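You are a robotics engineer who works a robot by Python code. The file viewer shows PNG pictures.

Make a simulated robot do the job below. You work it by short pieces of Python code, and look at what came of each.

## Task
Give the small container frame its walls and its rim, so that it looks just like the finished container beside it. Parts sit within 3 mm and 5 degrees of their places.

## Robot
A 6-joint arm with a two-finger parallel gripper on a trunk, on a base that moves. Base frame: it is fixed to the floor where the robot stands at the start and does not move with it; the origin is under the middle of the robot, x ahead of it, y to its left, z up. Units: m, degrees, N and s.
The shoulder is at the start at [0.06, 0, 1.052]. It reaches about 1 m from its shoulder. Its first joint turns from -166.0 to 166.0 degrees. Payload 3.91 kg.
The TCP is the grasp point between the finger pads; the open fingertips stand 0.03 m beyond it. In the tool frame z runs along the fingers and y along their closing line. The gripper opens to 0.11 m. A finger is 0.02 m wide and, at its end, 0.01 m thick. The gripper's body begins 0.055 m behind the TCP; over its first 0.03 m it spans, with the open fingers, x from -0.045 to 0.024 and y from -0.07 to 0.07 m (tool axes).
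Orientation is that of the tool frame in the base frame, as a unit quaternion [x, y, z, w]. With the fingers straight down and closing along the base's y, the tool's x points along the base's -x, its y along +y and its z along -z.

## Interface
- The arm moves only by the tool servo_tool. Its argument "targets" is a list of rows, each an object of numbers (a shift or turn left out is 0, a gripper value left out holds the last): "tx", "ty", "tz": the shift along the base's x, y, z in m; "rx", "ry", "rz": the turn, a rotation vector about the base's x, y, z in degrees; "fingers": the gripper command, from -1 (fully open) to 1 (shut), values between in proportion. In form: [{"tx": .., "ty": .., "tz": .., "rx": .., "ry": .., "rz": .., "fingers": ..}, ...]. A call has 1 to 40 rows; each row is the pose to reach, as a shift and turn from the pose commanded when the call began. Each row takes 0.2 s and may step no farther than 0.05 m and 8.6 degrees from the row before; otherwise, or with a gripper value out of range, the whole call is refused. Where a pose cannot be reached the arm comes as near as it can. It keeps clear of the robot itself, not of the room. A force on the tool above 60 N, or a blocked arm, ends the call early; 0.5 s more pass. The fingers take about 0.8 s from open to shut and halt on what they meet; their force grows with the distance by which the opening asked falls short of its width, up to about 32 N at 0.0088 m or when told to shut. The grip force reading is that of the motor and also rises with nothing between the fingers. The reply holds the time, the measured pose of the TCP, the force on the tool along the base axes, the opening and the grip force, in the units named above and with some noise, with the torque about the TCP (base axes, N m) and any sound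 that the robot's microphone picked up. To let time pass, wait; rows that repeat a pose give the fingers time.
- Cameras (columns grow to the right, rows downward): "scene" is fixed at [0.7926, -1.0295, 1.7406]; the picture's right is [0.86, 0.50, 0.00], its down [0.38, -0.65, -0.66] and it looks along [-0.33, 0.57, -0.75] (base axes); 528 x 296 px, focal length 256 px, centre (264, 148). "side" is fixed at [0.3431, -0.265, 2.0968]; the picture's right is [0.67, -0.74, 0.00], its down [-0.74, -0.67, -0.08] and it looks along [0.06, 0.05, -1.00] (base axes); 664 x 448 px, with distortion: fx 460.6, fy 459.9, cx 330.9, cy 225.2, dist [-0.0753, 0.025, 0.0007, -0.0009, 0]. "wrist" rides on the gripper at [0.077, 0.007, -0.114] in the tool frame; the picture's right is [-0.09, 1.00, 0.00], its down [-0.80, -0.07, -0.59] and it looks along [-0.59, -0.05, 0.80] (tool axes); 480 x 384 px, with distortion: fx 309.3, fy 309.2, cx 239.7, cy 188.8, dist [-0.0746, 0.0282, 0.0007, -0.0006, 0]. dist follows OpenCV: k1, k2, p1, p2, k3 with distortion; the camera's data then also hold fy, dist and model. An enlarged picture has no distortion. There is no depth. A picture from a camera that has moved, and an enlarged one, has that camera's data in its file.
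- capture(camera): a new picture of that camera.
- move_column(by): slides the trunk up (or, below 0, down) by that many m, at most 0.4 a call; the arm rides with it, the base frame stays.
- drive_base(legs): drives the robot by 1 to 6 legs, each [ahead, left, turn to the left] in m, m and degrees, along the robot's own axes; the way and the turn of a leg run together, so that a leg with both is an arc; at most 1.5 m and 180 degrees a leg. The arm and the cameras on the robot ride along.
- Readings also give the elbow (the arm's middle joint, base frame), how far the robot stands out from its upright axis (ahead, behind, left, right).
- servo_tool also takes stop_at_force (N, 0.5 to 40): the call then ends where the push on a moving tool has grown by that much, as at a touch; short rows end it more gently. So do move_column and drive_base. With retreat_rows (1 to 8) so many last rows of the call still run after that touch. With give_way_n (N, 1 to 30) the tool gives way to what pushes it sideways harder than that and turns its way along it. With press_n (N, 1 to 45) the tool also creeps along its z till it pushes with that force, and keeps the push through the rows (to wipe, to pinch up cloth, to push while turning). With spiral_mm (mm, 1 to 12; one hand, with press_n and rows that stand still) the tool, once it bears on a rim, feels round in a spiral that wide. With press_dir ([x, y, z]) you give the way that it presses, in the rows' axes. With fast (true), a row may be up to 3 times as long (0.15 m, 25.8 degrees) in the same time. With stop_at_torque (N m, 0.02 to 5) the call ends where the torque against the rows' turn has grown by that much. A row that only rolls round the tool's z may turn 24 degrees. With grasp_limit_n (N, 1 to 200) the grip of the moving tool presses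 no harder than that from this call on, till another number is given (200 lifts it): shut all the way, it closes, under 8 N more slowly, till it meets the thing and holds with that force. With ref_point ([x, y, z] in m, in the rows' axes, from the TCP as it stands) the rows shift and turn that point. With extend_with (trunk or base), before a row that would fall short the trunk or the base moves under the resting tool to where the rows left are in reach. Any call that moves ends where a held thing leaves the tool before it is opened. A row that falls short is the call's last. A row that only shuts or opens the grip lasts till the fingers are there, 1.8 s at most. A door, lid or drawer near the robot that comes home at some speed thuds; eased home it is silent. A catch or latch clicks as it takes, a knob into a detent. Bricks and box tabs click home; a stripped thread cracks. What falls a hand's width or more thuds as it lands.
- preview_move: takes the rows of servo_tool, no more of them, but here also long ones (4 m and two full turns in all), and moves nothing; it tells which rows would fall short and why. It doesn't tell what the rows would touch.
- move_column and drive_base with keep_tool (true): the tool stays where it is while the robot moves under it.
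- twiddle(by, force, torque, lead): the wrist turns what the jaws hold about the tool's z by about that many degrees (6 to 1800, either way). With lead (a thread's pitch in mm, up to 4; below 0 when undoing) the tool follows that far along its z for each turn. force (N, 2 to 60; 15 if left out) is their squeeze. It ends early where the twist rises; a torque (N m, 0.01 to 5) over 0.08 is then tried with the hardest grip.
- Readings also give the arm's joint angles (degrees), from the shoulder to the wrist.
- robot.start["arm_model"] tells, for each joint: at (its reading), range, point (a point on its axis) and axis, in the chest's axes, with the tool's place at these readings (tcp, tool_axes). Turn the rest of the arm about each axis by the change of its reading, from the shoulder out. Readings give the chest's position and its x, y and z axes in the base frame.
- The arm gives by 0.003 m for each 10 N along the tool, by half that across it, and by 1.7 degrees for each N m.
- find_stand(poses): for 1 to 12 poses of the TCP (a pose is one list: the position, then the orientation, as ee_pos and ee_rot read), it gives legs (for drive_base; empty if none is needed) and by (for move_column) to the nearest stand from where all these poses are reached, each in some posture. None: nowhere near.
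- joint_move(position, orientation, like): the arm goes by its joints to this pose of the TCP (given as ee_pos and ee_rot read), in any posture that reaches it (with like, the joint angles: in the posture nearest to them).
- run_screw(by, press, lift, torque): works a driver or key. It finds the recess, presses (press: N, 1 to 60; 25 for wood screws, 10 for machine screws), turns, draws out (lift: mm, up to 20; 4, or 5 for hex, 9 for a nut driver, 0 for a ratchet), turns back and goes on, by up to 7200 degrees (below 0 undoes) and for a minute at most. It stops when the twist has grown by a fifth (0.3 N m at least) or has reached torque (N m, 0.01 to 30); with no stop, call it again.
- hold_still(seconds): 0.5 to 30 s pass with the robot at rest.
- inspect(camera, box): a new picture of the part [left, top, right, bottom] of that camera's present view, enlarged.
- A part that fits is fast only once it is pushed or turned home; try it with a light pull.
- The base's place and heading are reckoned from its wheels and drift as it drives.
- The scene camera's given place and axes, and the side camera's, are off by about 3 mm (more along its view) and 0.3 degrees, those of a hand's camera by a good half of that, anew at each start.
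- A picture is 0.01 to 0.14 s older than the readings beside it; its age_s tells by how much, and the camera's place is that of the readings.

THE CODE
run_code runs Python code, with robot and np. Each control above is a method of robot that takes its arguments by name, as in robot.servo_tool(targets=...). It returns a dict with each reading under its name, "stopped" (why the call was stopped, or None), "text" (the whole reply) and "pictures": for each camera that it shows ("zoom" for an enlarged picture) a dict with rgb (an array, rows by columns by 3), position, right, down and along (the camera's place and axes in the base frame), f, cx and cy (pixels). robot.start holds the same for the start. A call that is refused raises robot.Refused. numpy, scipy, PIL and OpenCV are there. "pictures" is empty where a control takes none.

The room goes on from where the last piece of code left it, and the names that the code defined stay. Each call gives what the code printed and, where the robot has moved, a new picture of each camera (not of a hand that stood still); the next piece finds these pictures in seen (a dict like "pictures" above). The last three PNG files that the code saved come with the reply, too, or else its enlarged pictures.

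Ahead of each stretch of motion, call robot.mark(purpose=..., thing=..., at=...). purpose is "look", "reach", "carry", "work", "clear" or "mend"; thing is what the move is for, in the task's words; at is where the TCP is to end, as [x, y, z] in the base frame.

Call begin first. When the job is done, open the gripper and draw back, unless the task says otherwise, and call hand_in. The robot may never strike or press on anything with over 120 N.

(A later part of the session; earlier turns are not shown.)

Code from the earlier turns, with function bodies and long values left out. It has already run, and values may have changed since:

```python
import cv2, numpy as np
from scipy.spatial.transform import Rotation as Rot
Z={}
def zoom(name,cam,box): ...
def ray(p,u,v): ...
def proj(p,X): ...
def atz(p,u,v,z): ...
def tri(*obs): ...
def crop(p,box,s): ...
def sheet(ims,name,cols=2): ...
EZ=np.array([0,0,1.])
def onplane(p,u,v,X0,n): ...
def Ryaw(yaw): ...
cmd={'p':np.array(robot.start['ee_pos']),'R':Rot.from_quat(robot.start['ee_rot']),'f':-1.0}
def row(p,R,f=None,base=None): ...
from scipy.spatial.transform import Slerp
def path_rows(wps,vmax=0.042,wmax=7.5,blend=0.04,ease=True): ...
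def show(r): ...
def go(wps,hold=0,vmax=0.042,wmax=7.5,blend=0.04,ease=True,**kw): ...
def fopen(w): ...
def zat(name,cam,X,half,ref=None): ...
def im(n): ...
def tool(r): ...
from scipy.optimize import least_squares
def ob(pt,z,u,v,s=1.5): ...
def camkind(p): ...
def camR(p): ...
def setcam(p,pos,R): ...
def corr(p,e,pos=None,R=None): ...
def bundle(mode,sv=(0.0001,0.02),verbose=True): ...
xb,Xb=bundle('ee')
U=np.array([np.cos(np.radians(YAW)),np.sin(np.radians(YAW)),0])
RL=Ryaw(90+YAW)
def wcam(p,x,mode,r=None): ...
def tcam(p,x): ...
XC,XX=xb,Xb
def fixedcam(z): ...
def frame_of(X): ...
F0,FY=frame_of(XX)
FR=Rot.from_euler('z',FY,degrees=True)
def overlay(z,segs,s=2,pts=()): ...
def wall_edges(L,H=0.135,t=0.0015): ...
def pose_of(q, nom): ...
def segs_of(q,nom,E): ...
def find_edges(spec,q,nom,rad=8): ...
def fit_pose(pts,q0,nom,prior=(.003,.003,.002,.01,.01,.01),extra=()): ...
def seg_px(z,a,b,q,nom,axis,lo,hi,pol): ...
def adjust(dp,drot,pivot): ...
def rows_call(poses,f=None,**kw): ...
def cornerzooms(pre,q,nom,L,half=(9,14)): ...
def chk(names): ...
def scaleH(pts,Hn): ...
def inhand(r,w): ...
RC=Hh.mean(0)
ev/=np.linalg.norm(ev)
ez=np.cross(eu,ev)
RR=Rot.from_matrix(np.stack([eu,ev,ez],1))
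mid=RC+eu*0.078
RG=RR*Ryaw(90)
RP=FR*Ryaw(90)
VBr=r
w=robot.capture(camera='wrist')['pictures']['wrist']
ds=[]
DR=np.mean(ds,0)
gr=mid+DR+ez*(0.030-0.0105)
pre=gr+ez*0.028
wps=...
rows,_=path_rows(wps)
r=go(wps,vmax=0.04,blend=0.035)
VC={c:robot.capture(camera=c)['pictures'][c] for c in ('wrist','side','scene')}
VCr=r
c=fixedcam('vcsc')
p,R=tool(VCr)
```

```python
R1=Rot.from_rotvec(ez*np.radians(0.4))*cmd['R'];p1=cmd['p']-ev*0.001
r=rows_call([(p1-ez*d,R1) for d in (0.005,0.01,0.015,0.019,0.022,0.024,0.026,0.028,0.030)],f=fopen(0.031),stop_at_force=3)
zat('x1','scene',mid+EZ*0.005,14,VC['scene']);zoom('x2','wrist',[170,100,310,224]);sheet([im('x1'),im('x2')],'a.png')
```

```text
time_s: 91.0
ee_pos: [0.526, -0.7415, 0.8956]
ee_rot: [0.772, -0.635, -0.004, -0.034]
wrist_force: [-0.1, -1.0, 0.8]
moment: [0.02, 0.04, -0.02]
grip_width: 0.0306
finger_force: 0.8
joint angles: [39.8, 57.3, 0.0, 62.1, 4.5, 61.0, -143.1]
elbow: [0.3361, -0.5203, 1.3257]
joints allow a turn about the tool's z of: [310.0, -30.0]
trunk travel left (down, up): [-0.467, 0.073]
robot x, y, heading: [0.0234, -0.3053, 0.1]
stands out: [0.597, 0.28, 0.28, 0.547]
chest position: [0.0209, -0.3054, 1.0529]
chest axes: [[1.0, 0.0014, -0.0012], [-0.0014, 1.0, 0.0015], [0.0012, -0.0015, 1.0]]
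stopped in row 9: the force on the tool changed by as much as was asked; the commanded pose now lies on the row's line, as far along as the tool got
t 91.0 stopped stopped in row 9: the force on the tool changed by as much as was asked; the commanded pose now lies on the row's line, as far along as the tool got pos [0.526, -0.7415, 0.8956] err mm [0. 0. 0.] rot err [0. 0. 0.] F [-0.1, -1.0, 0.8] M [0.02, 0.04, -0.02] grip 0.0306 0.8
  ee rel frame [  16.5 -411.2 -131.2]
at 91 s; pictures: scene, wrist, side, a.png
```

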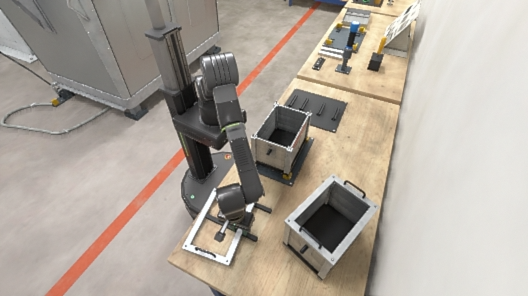

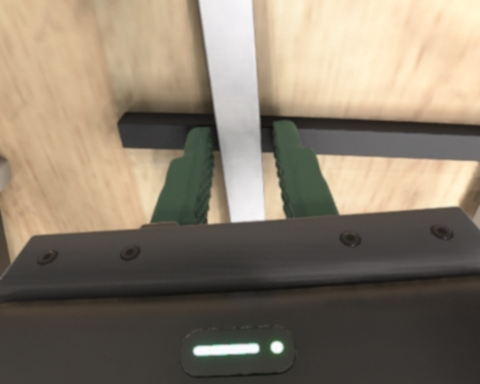

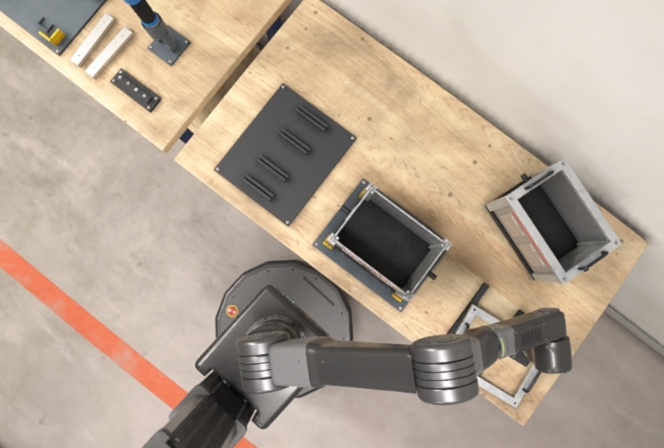

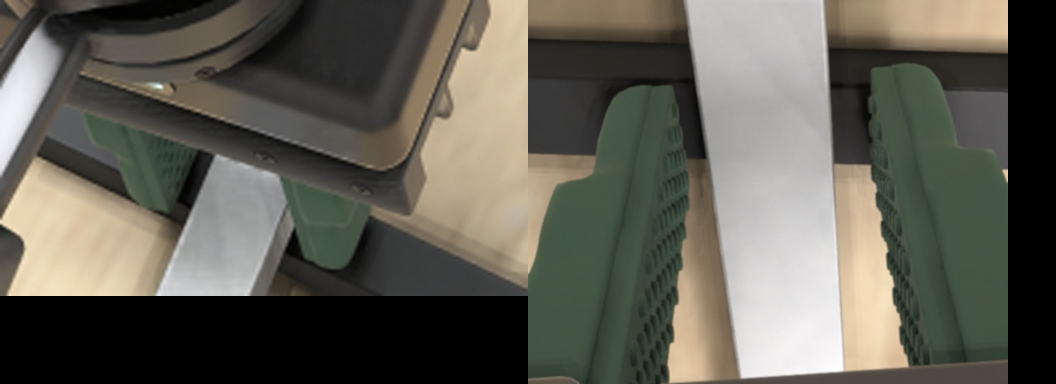

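```python
r=robot.servo_tool(targets=[dict(fingers=1.0)]);cmd['f']=1.0;show(r);GRr=r
zoom('gr0','wrist',[160,0,320,128]);zoom('gr1','wrist',[170,100,310,224])
t=F0+DR+U*0.078+EZ*0.03
robot.mark(purpose='carry',thing='rim',at=t.tolist())
Rlev=Ryaw(90+10.9)
r=go([(cmd['p']+EZ*0.012,cmd['R']),(cmd['p']+EZ*0.045,Rlev)],vmax=0.012,wmax=1.5,blend=0.005)
print(r['text']);VDr=r
zoom('gr2','wrist',[160,0,320,128]);zoom('gr3','wrist',[170,100,310,224]);sheet([im('gr%d'%i) for i in range(4)],'a.png')
zoom('vdsc','scene',[170,175,285,280]);zoom('vdsd','side',[425,275,575,425]);sheet([im('vdsc'),im('vdsd')],'b.png')
```

```text
t 91.5 stopped None pos [0.527, -0.7416, 0.8959] err mm [ 1.  -0.1  0.3] rot err [ 0.09 -0.08  0.09] F [-0.5, 0.5, 0.5] M [-0.05, -0.05, 0.01] grip 0.0197 31.5
t 93.2 stopped None pos [0.5271, -0.7427, 0.9411] err mm [ 1.1 -1.2  0.5] rot err [ 0.06 -0.65 -0.03] F [0.1, -0.1, -6.4] M [0.1, -0.46, -0.03] grip 0.0196 31.9
time_s: 93.2
ee_pos: [0.5271, -0.7427, 0.9411]
ee_rot: [0.771, -0.637, 0.004, -0.004]
wrist_force: [0.1, -0.1, -6.4]
moment: [0.1, -0.46, -0.03]
grip_width: 0.0196
finger_force: 31.9
joint angles: [38.6, 53.3, 0.0, 62.4, 0.4, 63.7, -139.7]
elbow: [0.3283, -0.5008, 1.3521]
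joints allow a turn about the tool's z of: [310.0, -30.0]
trunk travel left (down, up): [-0.467, 0.073]
robot x, y, heading: [0.0234, -0.3053, 0.1]
stands out: [0.6, 0.28, 0.28, 0.54]
chest position: [0.0213, -0.3057, 1.0529]
chest axes: [[1.0, 0.0014, -0.0015], [-0.0014, 1.0, 0.0018], [0.0015, -0.0018, 1.0]]
at 93 s; pictures: scene, wrist, side, a.png, b.png
```

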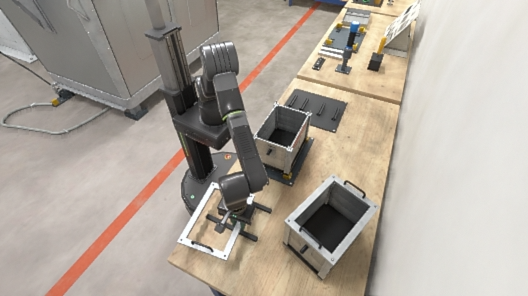

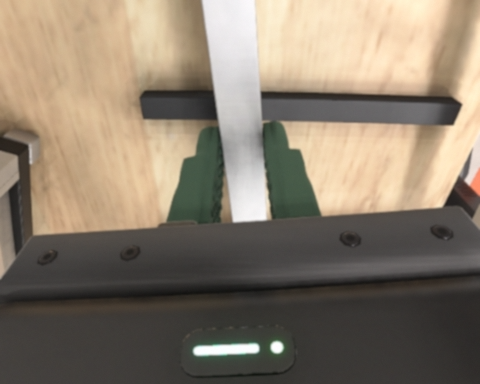

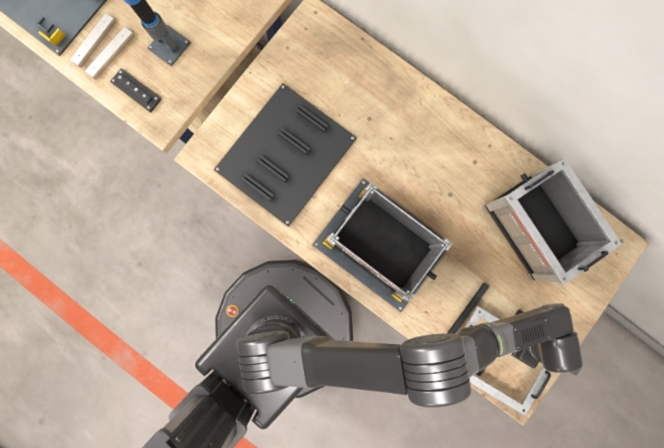

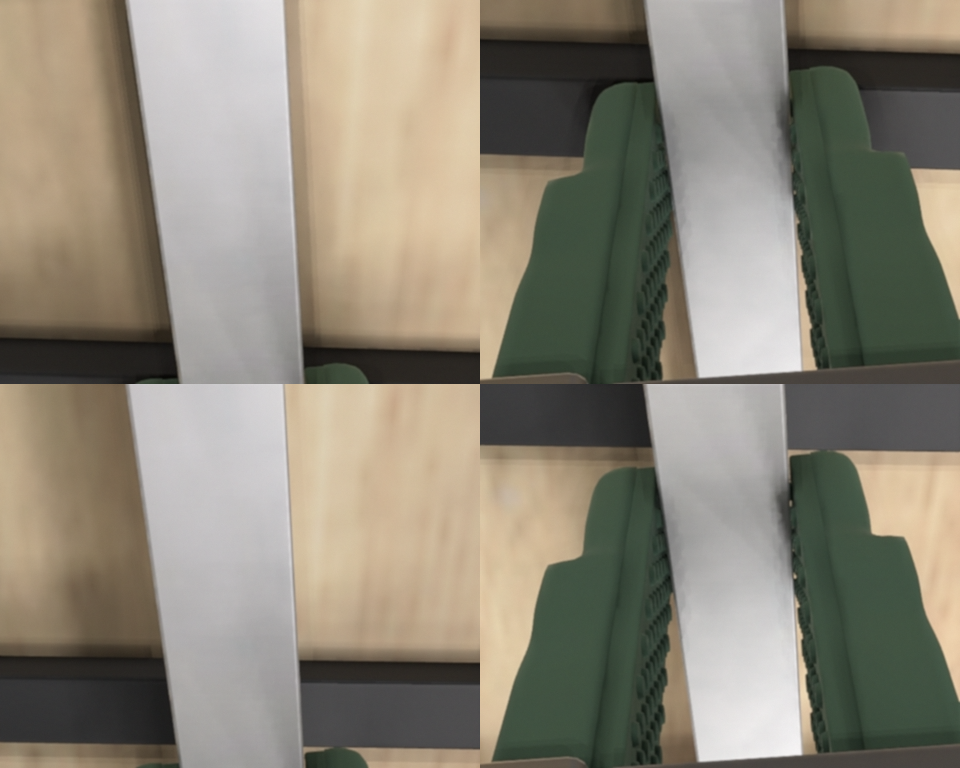

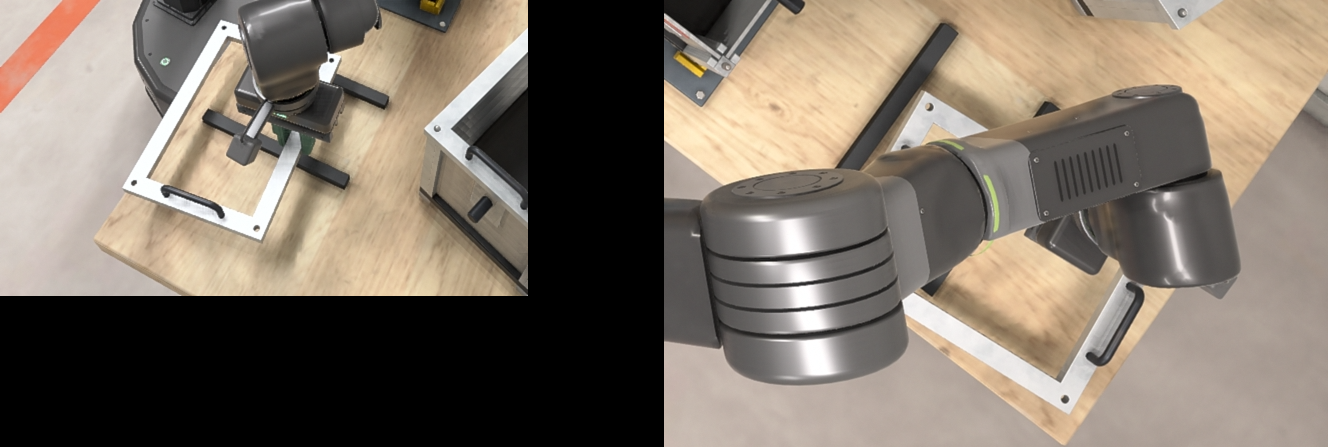

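```python
HOLE={'A':np.array([-0.078,0.1131,0]),'B':np.array([0.078,0.1131,0]),'C':np.array([0.078,-0.1131,0]),'D':np.array([-0.078,-0.1131,0])}
def rim_guess(r):
    p,R=tool(r);Rr=R*Ryaw(90).inv();return p-DR+Rr.apply([-0.078,0,-0.0175]),Rr
def holezooms(pre,pose,cams=('scene','side')):
    p,R=pose;ims=[]
    for cam in cams:
        ref=robot.start['pictures'][cam];row_=[]
        for k in 'ABDC':
            X=p+R.apply(HOLE[k]);n=pre+cam[:2]+k
            u,v=proj(corr(ref,XC[0:6] if cam=='side' else XC[6:12]),X)[0];hf=9 if cam=='scene' else 14
            zoom(n,cam,[int(round(u-hf)),int(round(v-hf*0.85)),int(round(u+hf)),int(round(v+hf*0.85))]);row_.append(n)
        ims.append(row_)
    return ims
def rim_segs(pose):
    p,R=pose;S=[]
    for a,b in ((0.0878,0.1228),(0.068,0.103)):
        c=[p+R.apply([sx*a,sy*b,0]) for sx,sy in ((-1,1),(1,1),(1,-1),(-1,-1))];S+=[(c[i],c[(i+1)%4]) for i in range(4)]
    return S
pose=rim_guess(VDr);nn=holezooms('vd',pose)
for row_,f in zip(nn,('a.png','b.png')):
    sheet([overlay(z,rim_segs(pose),1,proj(fixedcam(z),pose[0]+pose[1].apply(HOLE[z[-1]]))) for z in row_],f)
```

```text
at 93 s; pictures: a.png, b.png
```

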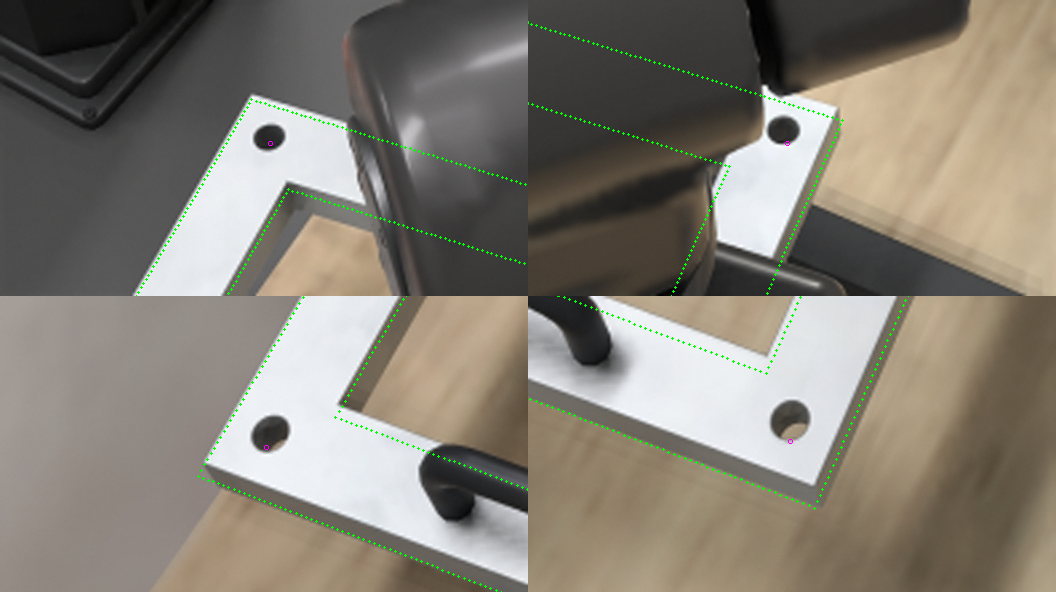

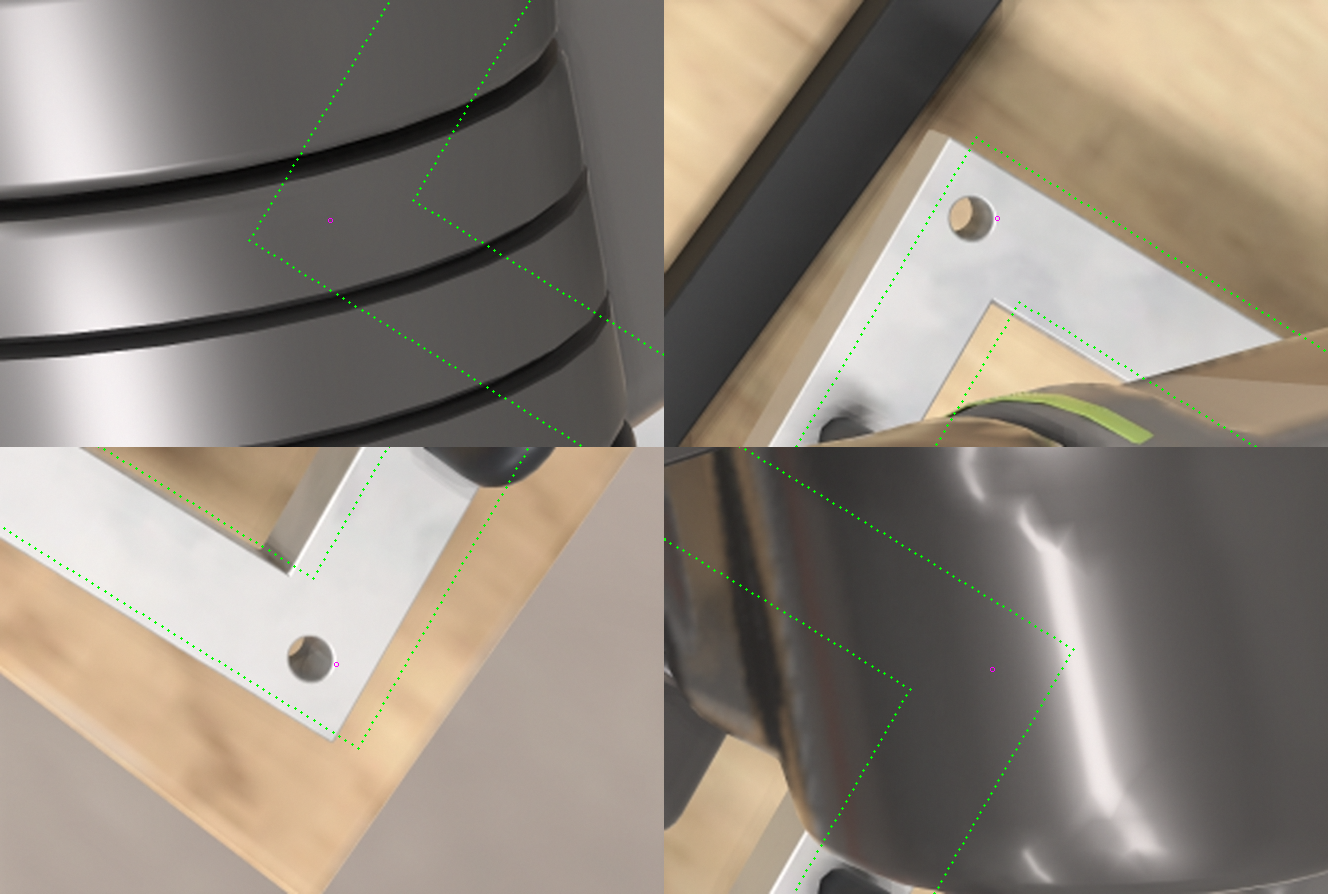

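```python
def fit_rim(obs,pose):
    def res(x):
        p=pose[0]+x[:3];R=Rot.from_rotvec(x[3:])*pose[1]
        return np.concatenate([(proj(fixedcam(z),p+R.apply(HOLE[z[-1]] if len(o)==0 else o[0]))[0]-(u,v))/(Z[z]['f']/4000) for z,u,v,*o in obs])
    s=least_squares(res,np.zeros(6),x_scale=1e-3);sd=np.sqrt(np.diag(np.linalg.inv(s.jac.T@s.jac)))*0.7
    p=pose[0]+s.x[:3];R=Rot.from_rotvec(s.x[3:])*pose[1]
    print('rim rel frame mm',np.round(FR.inv().apply(p-F0)*1000,2),'rot',np.round((FR.inv()*R).as_euler('ZYX',degrees=True)[::-1],2),'res',np.round(s.fun,1),'sd',np.round(sd[:3]*1000,2),np.round(np.degrees(sd[3:]),2));return p,R
pr,Rr=fit_rim([('vdscA',268.5,137.5),('vdscB',255,130),('vdscD',270,137),('vdscC',262,123.5),('vdsiB',306,218.5),('vdsiD',310,211.5)],pose)
# commanded pose that puts the rim level, its underside 8 mm over the pin tips
PIN=Xb['pinA'][2]-F0[2];print('pin height',PIN)
goal=F0+EZ*(PIN+0.008+0.012);dR=FR*Rr.inv()
tR=dR*cmd['R'];tp=goal+dR.apply(cmd['p']-DR-pr)+DR;print(tp,(tR*RP.inv()).as_rotvec(degrees=True))
p0=cmd['p'].copy()
wps=[(np.r_[p0[:2]+np.array([0,0.005]),1.095],cmd['R']),(np.r_[tp[:2],1.115],tR),(tp,tR)]
rows,_=path_rows(wps,0.03);print(robot.preview_move(targets=rows)['text'],len(rows))
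low=[]
for x in rows:
    pp=p0+np.array([x['tx'],x['ty'],x['tz']]);low.append((round(pp[1]+0.135,3),round(pp[2]-0.03,3)))
print(low)
```

```text
rim rel frame mm [ -59.33 -417.68 -105.62] rot [-0.41 -1.37  5.88] res [ 0.5 -0.1  0.3 -0.4 -0.7  0.4 -0.1  0.1 -0.5 -0.2  0.1  0. ] sd [0.09 0.07 0.18] [0.07 0.11 0.03]
pin height 0.016393696182071427
[ 0.5489 -0.3283  1.0807] [ 0.2854  1.3979 -0.1386]
every row is in reach 22
[(np.float64(-0.606), np.float64(0.922)), (np.float64(-0.605), np.float64(0.946)), (np.float64(-0.604), np.float64(0.975)), (np.float64(-0.603), np.float64(1.004)), (np.float64(-0.602), np.float64(1.033)), (np.float64(-0.593), np.float64(1.054)), (np.float64(-0.573), np.float64(1.065)), (np.float64(-0.545), np.float64(1.068)), (np.float64(-0.516), np.float64(1.069)), (np.float64(-0.487), np.float64(1.071)), (np.float64(-0.457), np.float64(1.072)), (np.float64(-0.428), np.float64(1.073)), (np.float64(-0.399), np.float64(1.075)), (np.float64(-0.37), np.float64(1.076)), (np.float64(-0.34), np.float64(1.078)), (np.float64(-0.311), np.float64(1.079)), (np.float64(-0.282), np.float64(1.081)), (np.float64(-0.253), np.float64(1.082)), (np.float64(-0.223), np.float64(1.084)), (np.float64(-0.198), np.float64(1.081)), (np.float64(-0.193), np.float64(1.062)), (np.float64(-0.193), np.float64(1.051))]
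at 93 s; pictures: scene, wrist, side
```

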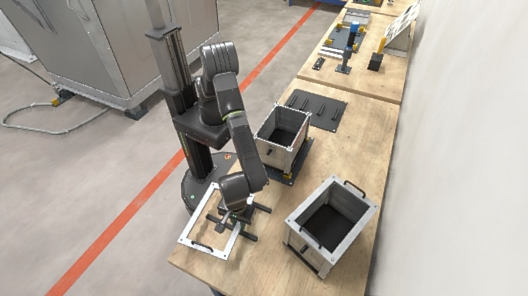

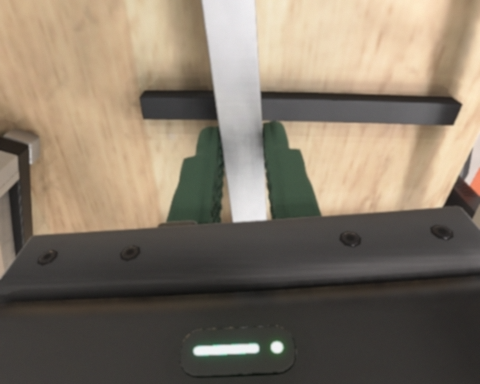

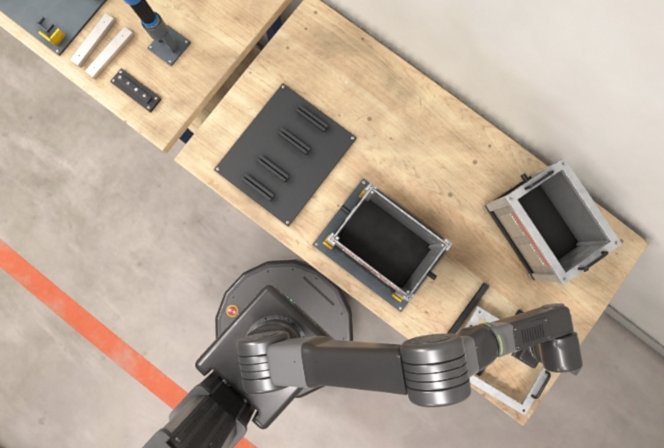

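```python
robot.mark(purpose='carry',thing='rim',at=(tp-EZ*0.024).tolist())
r=go(wps,vmax=0.03);VEr=r;print(r['text'])
pose=(goal,FR);nn=holezooms('ve',pose)
for row_,f in zip(nn,('a.png','b.png')):
    sheet([overlay(z,rim_segs(pose),1,proj(fixedcam(z),pose[0]+pose[1].apply(HOLE[z[-1]]))) for z in row_],f)
```

```text
t 98.6 stopped None pos [0.5485, -0.328, 1.0819] err mm [-0.4  0.3  1.2] rot err [ 0.08 -0.49  0.24] F [-1.0, 0.4, -5.8] M [0.06, -0.49, -0.02] grip 0.0196 31.9
time_s: 98.6
ee_pos: [0.5485, -0.328, 1.0819]
ee_rot: [0.739, -0.674, -0.008, 0.003]
wrist_force: [-1.0, 0.4, -5.8]
moment: [0.06, -0.49, -0.02]
grip_width: 0.0196
finger_force: 31.9
joint angles: [-4.9, 26.4, 0.0, 84.1, 0.4, 70.3, -90.5]
elbow: [0.2253, -0.2911, 1.4585]
joints allow a turn about the tool's z of: [260.0, -80.0]
trunk travel left (down, up): [-0.467, 0.073]
robot x, y, heading: [0.0234, -0.3053, 0.1]
stands out: [0.588, 0.28, 0.28, 0.28]
chest position: [0.0216, -0.3048, 1.0521]
chest axes: [[1.0, 0.0014, -0.0013], [-0.0014, 1.0, 0.0], [0.0013, 0.0, 1.0]]
at 99 s; pictures: scene, wrist, side, a.png, b.png
```

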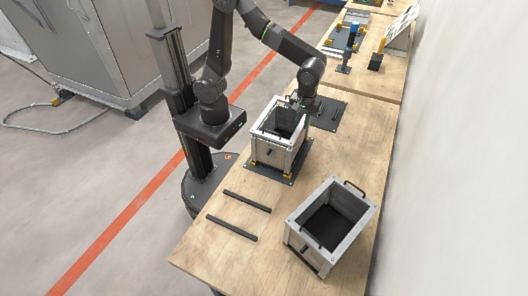

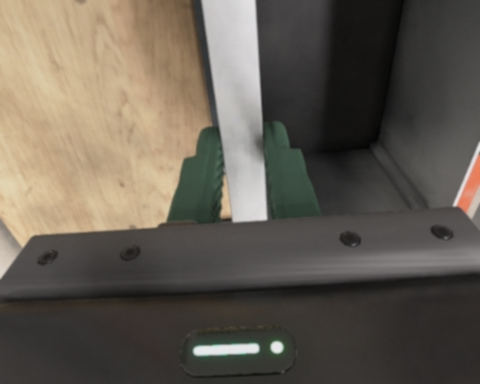

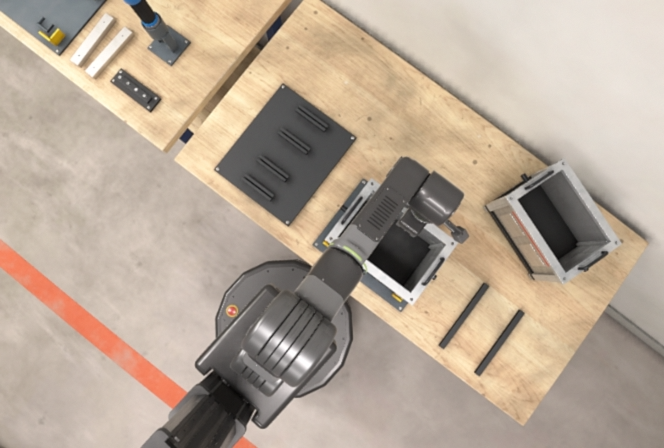

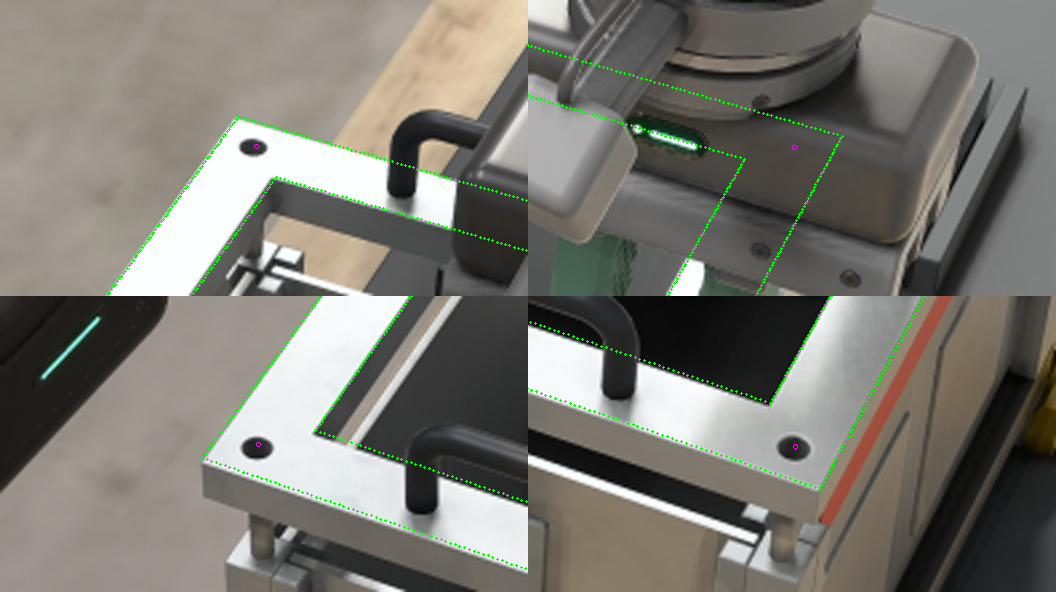

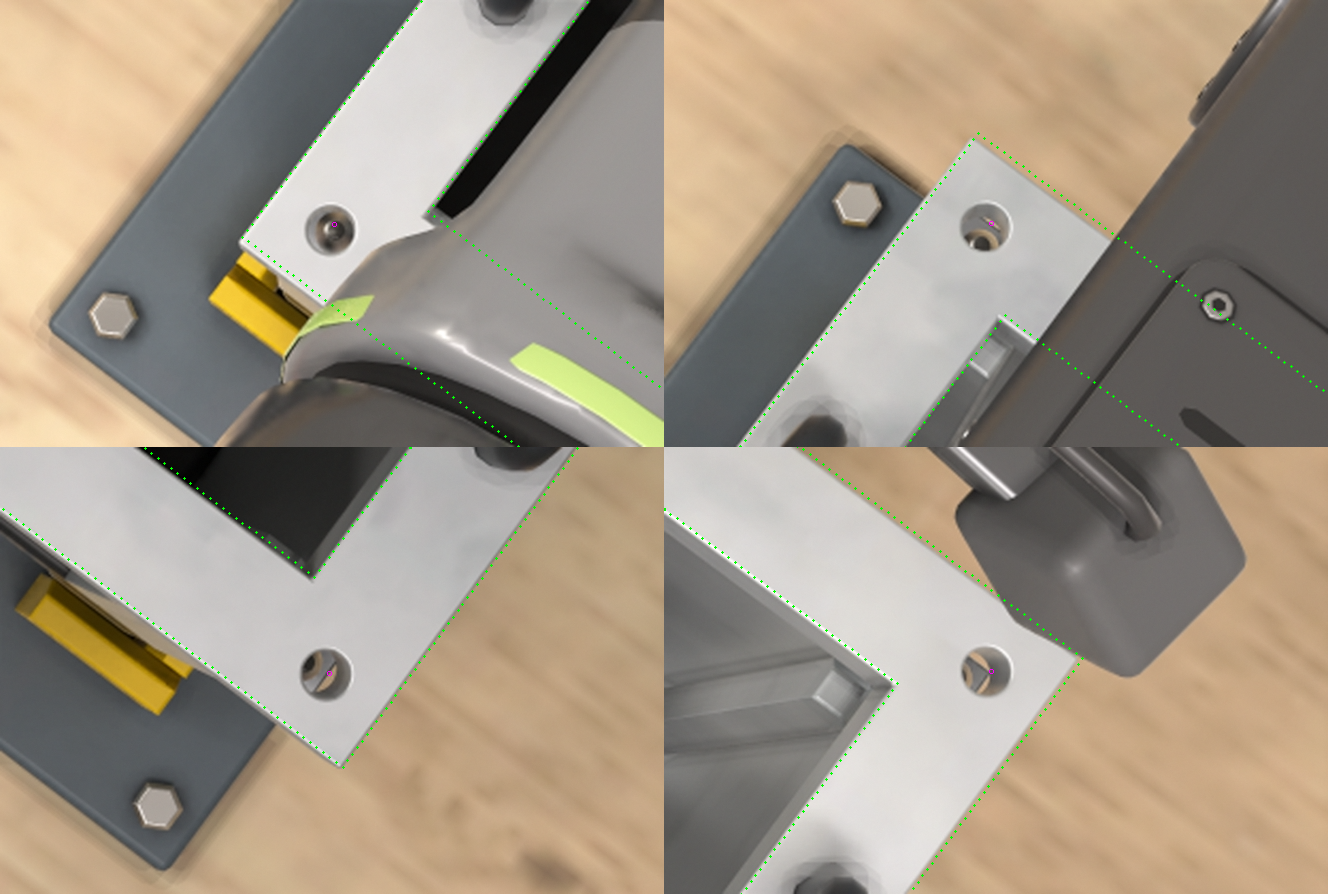

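```python
pr,Rr=fit_rim([('vescA',253,147),('vescD',257,151.5),('vescC',265.5,152),('vesiA',330,229),('vesiB',322,227),('vesiD',326,227),('vesiC',323,224)],pose)
for k in 'ABCD':print(k,np.round(FR.inv().apply(pr+Rr.apply(HOLE[k]-EZ*0.012)-Xb['pin'+k])*1000,2))
```

```text
rim rel frame mm [-0.6   0.12 35.58] rot [ 0.16 -0.04  0.14] res [ 0.2  0.  -0.   0.1  0.1 -0.1  0.2 -0.1 -0.4 -0.3  0.4  0.3 -0.4  0.4] sd [0.07 0.08 0.16] [0.08 0.11 0.03]
A [-0.9   0.22  7.44]
B [-0.82  0.6   7.56]
C [-0.26  0.17  6.94]
D [-0.37 -0.38  6.81]
at 99 s; pictures: none, as the robot has not moved
```

```python
p1,R1=adjust([0.0005,-0.0001,0],[-0.1,0,-0.1],pr+DR)
r=rows_call([(p1-EZ*d,R1) for d in (0.003,0.006,0.009,0.012,0.016,0.02,0.023,0.025,0.027,0.029)],stop_at_force=6)
pose=(F0+EZ*0.012,FR);nn=holezooms('vf',pose)
for row_,f in zip(nn,('a.png','b.png')):
    sheet([overlay(z,rim_segs(pose),1) for z in row_],f)
```

```text
time_s: 101.1
ee_pos: [0.5497, -0.3279, 1.0564]
ee_rot: [0.738, -0.674, -0.008, 0.005]
wrist_force: [0.0, -0.1, -4.4]
moment: [0.09, -0.1, 0.01]
grip_width: 0.0196
finger_force: 32.0
joint angles: [-4.9, 28.2, 0.0, 85.8, 0.3, 67.1, -90.3]
elbow: [0.2375, -0.2899, 1.4558]
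joints allow a turn about the tool's z of: [260.0, -80.0]
trunk travel left (down, up): [-0.467, 0.073]
robot x, y, heading: [0.0234, -0.3053, 0.1]
stands out: [0.589, 0.28, 0.28, 0.28]
chest position: [0.0215, -0.3049, 1.052]
chest axes: [[1.0, 0.0013, -0.0012], [-0.0013, 1.0, 0.0], [0.0012, 0.0, 1.0]]
stopped in row 10: the force on the tool changed by as much as was asked; the commanded pose now lies on the row's line, as far along as the tool got
t 101.1 stopped stopped in row 10: the force on the tool changed by as much as was asked; the commanded pose now lies on the row's line, as far along as the tool got pos [0.5497, -0.3279, 1.0564] err mm [0. 0. 0.] rot err [0. 0. 0.] F [0.0, -0.1, -4.4] M [0.09, -0.1, 0.01] grip 0.0196 32.0
  ee rel frame [77.4 -1.4 29.6]
at 101 s; pictures: scene, wrist, side, a.png, b.png
```

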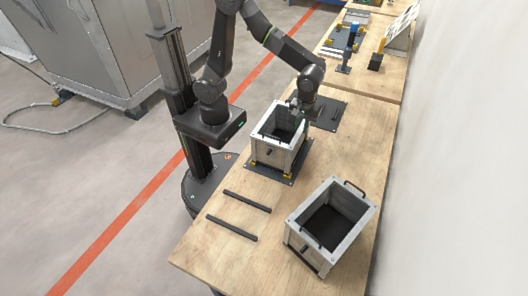

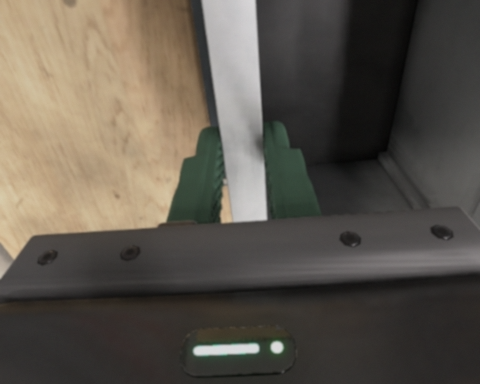

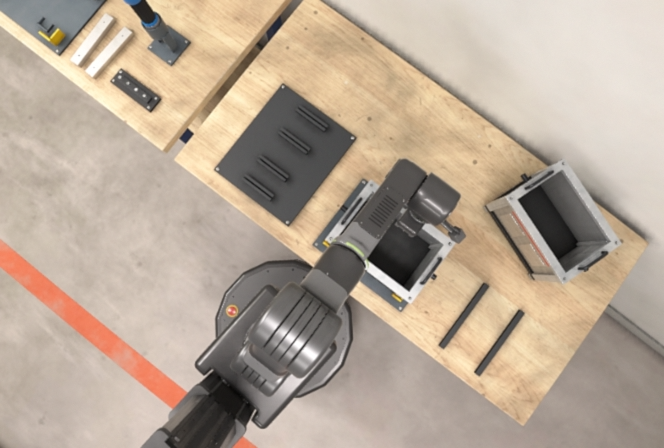

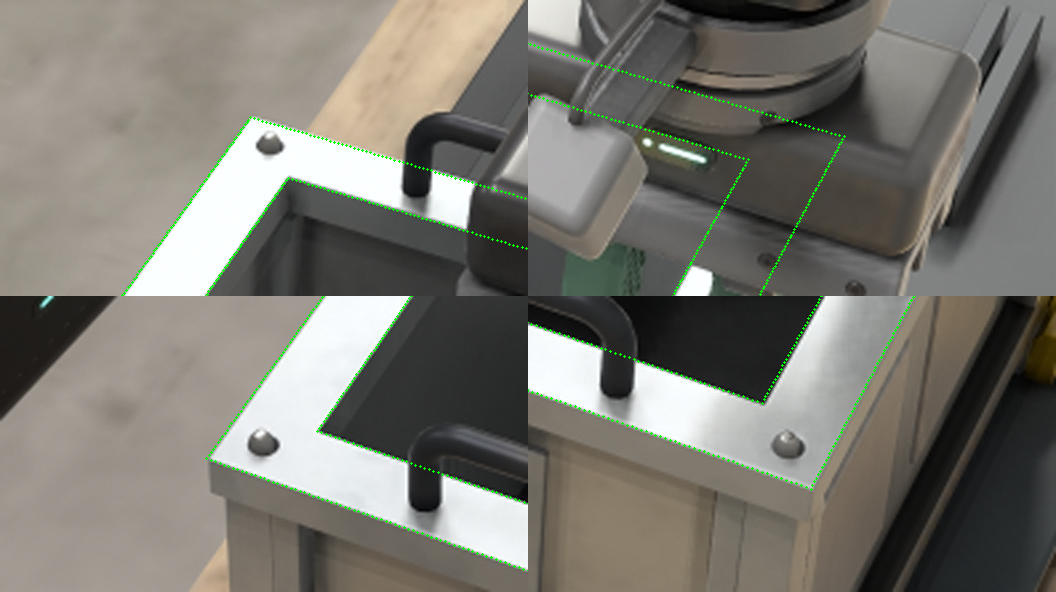

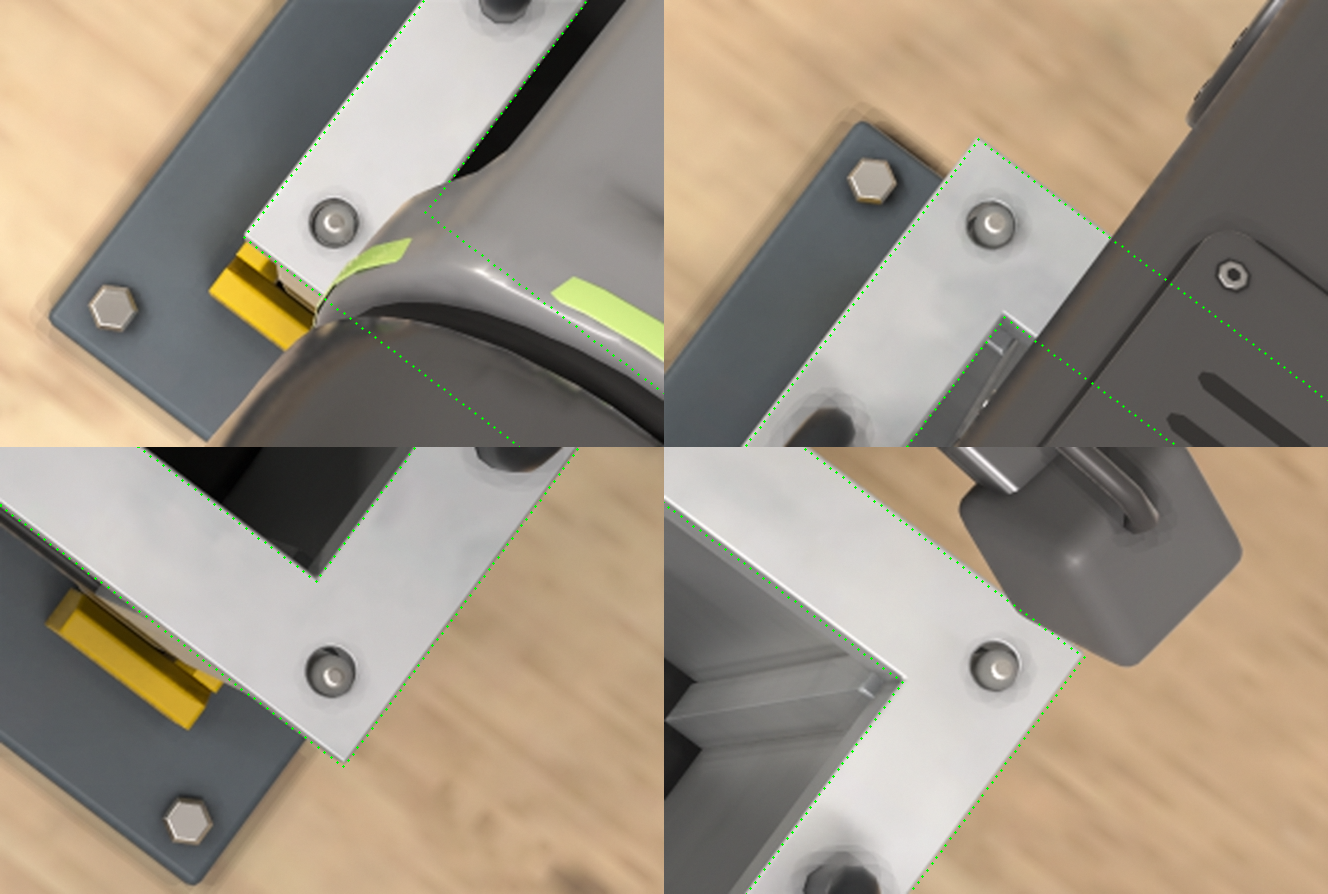

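```python
end=np.array([0.46,-0.10,1.22])
robot.mark(purpose='clear',thing='rim',at=end.tolist())
r=robot.servo_tool(targets=[dict(fingers=fopen(0.05))]);cmd['f']=fopen(0.05);show(r)
r=go([(cmd['p']+EZ*0.12,cmd['R'],fopen(0.07)),(end,RL,-1)],vmax=0.04)
zoom('e1','side',[300,165,465,325]);zoom('e2','scene',[235,95,325,195]);zoom('e3','side',[470,145,640,300]);zoom('e4','scene',[275,165,385,290])
sheet([im(k) for k in ('e1','e3','e2','e4')],'a.png')
pose=(F0+EZ*0.012,FR);nn=holezooms('vg',pose)
for row_,f in zip(nn,('b.png','c.png')):
    sheet([overlay(z,rim_segs(pose),1) for z in row_],f)
```

```text
t 101.9 stopped None pos [0.5487, -0.328, 1.0561] err mm [-1.  -0.1 -0.3] rot err [-0.08  0.08  0.08] F [0.7, -0.4, 0.6] M [-0.03, 0.04, 0.02] grip 0.0498 0.1
t 105.3 stopped None pos [0.4603, -0.1009, 1.2194] err mm [ 0.3 -0.9 -0.6] rot err [-0.25  0.07 -0.17] F [0.2, 0.1, 0.3] M [0.0, -0.04, -0.02] grip 0.1079 0.1
at 105 s; pictures: scene, wrist, side, a.png, b.png, c.png
```

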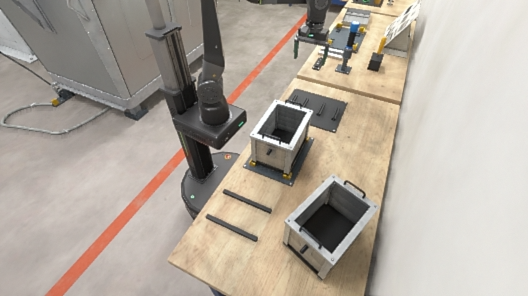

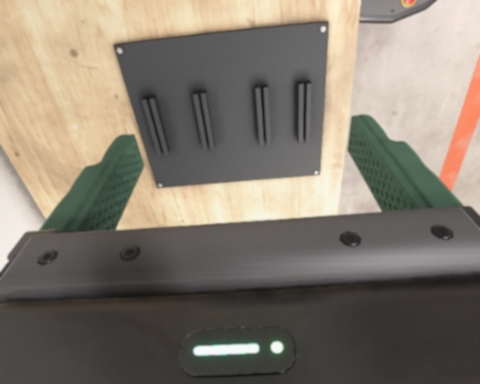

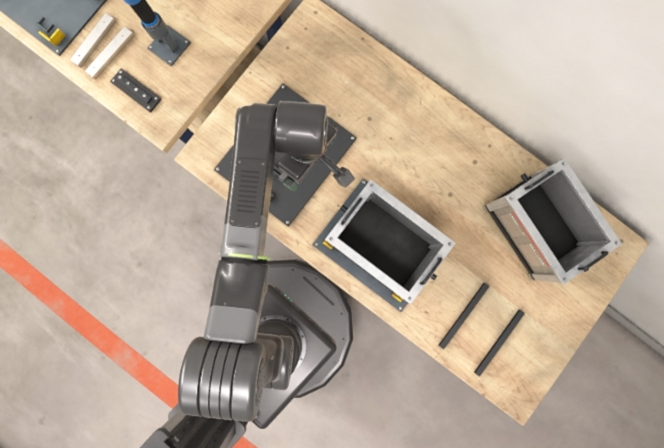

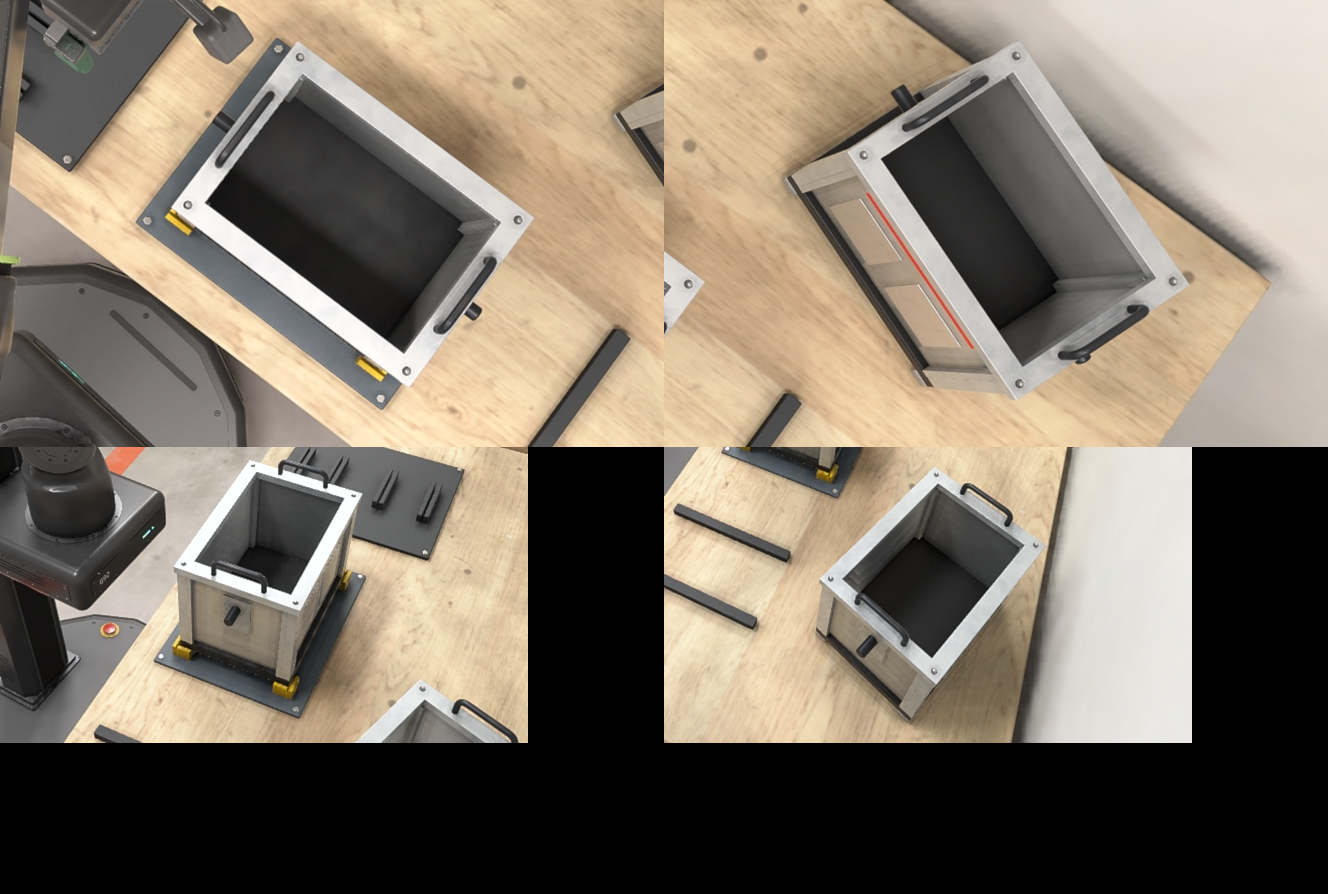

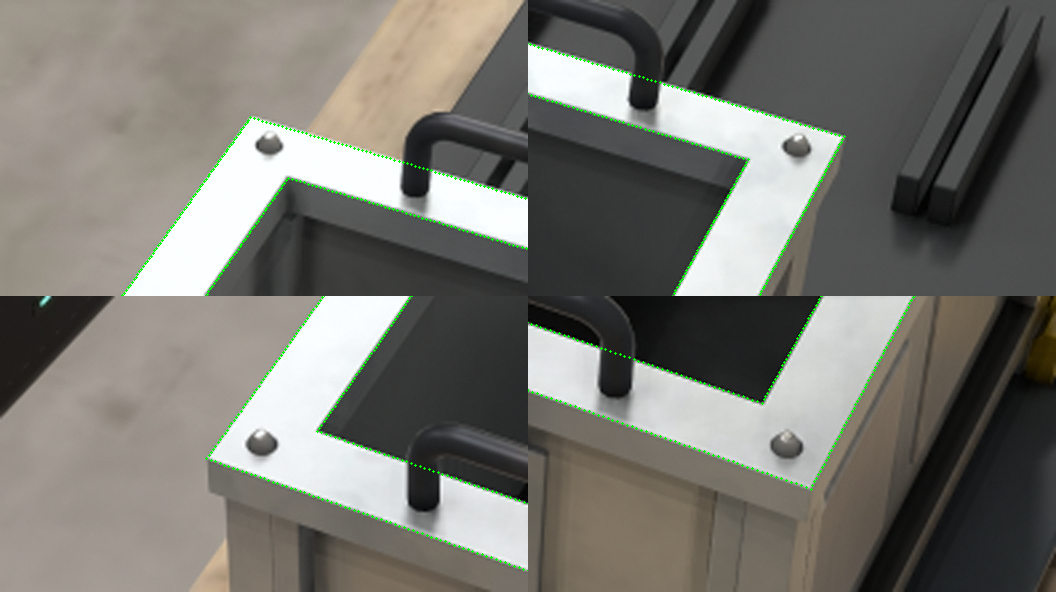

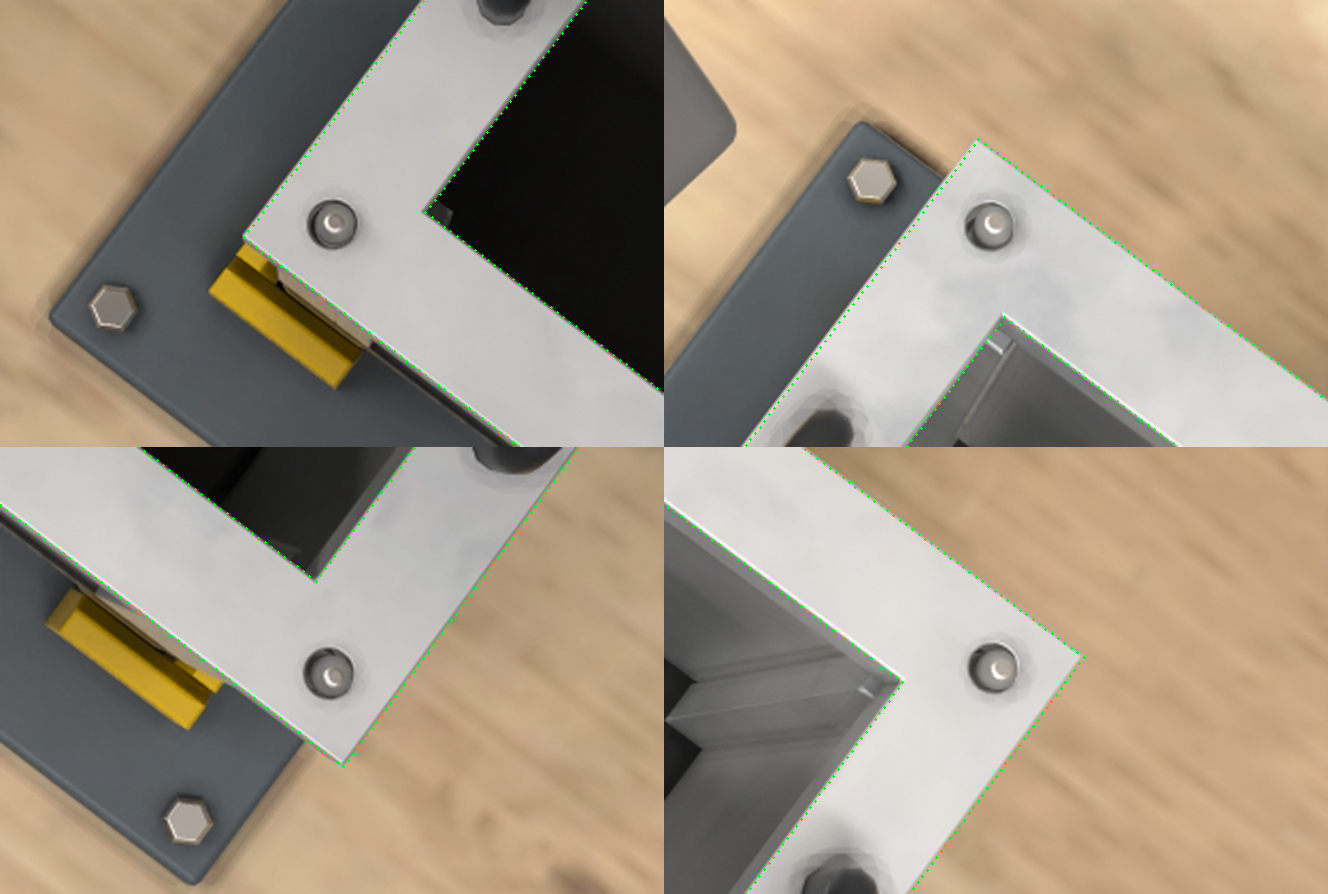

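```python
o=lambda sx,sy:np.array([sx*0.0878,sy*0.1228,0])
pr,Rr=fit_rim([('vgsiA',332,224),('vgsiB',325,225),('vgsiD',329,226),('vgsiC',328,221),('vgscA',251,117,o(-1,1)),('vgscB',315,137,o(1,1)),('vgscD',208,163,o(-1,-1)),('vgscC',283,192,o(1,-1))],pose)
```

```text
rim rel frame mm [ 0.06  0.33 11.69] rot [-0.01  0.01  0.03] res [-0.2 -0.3 -0.2  0.5 -0.1 -0.   0.2 -0.1 -0.4  0.4  0.9 -0.4 -0.7 -0.4
  0.5  0.6] sd [0.07 0.08 0.13] [0.06 0.08 0.03]
at 105 s; pictures: none, as the robot has not moved
```

Request:
hand_in()

```text
Handed in.
```

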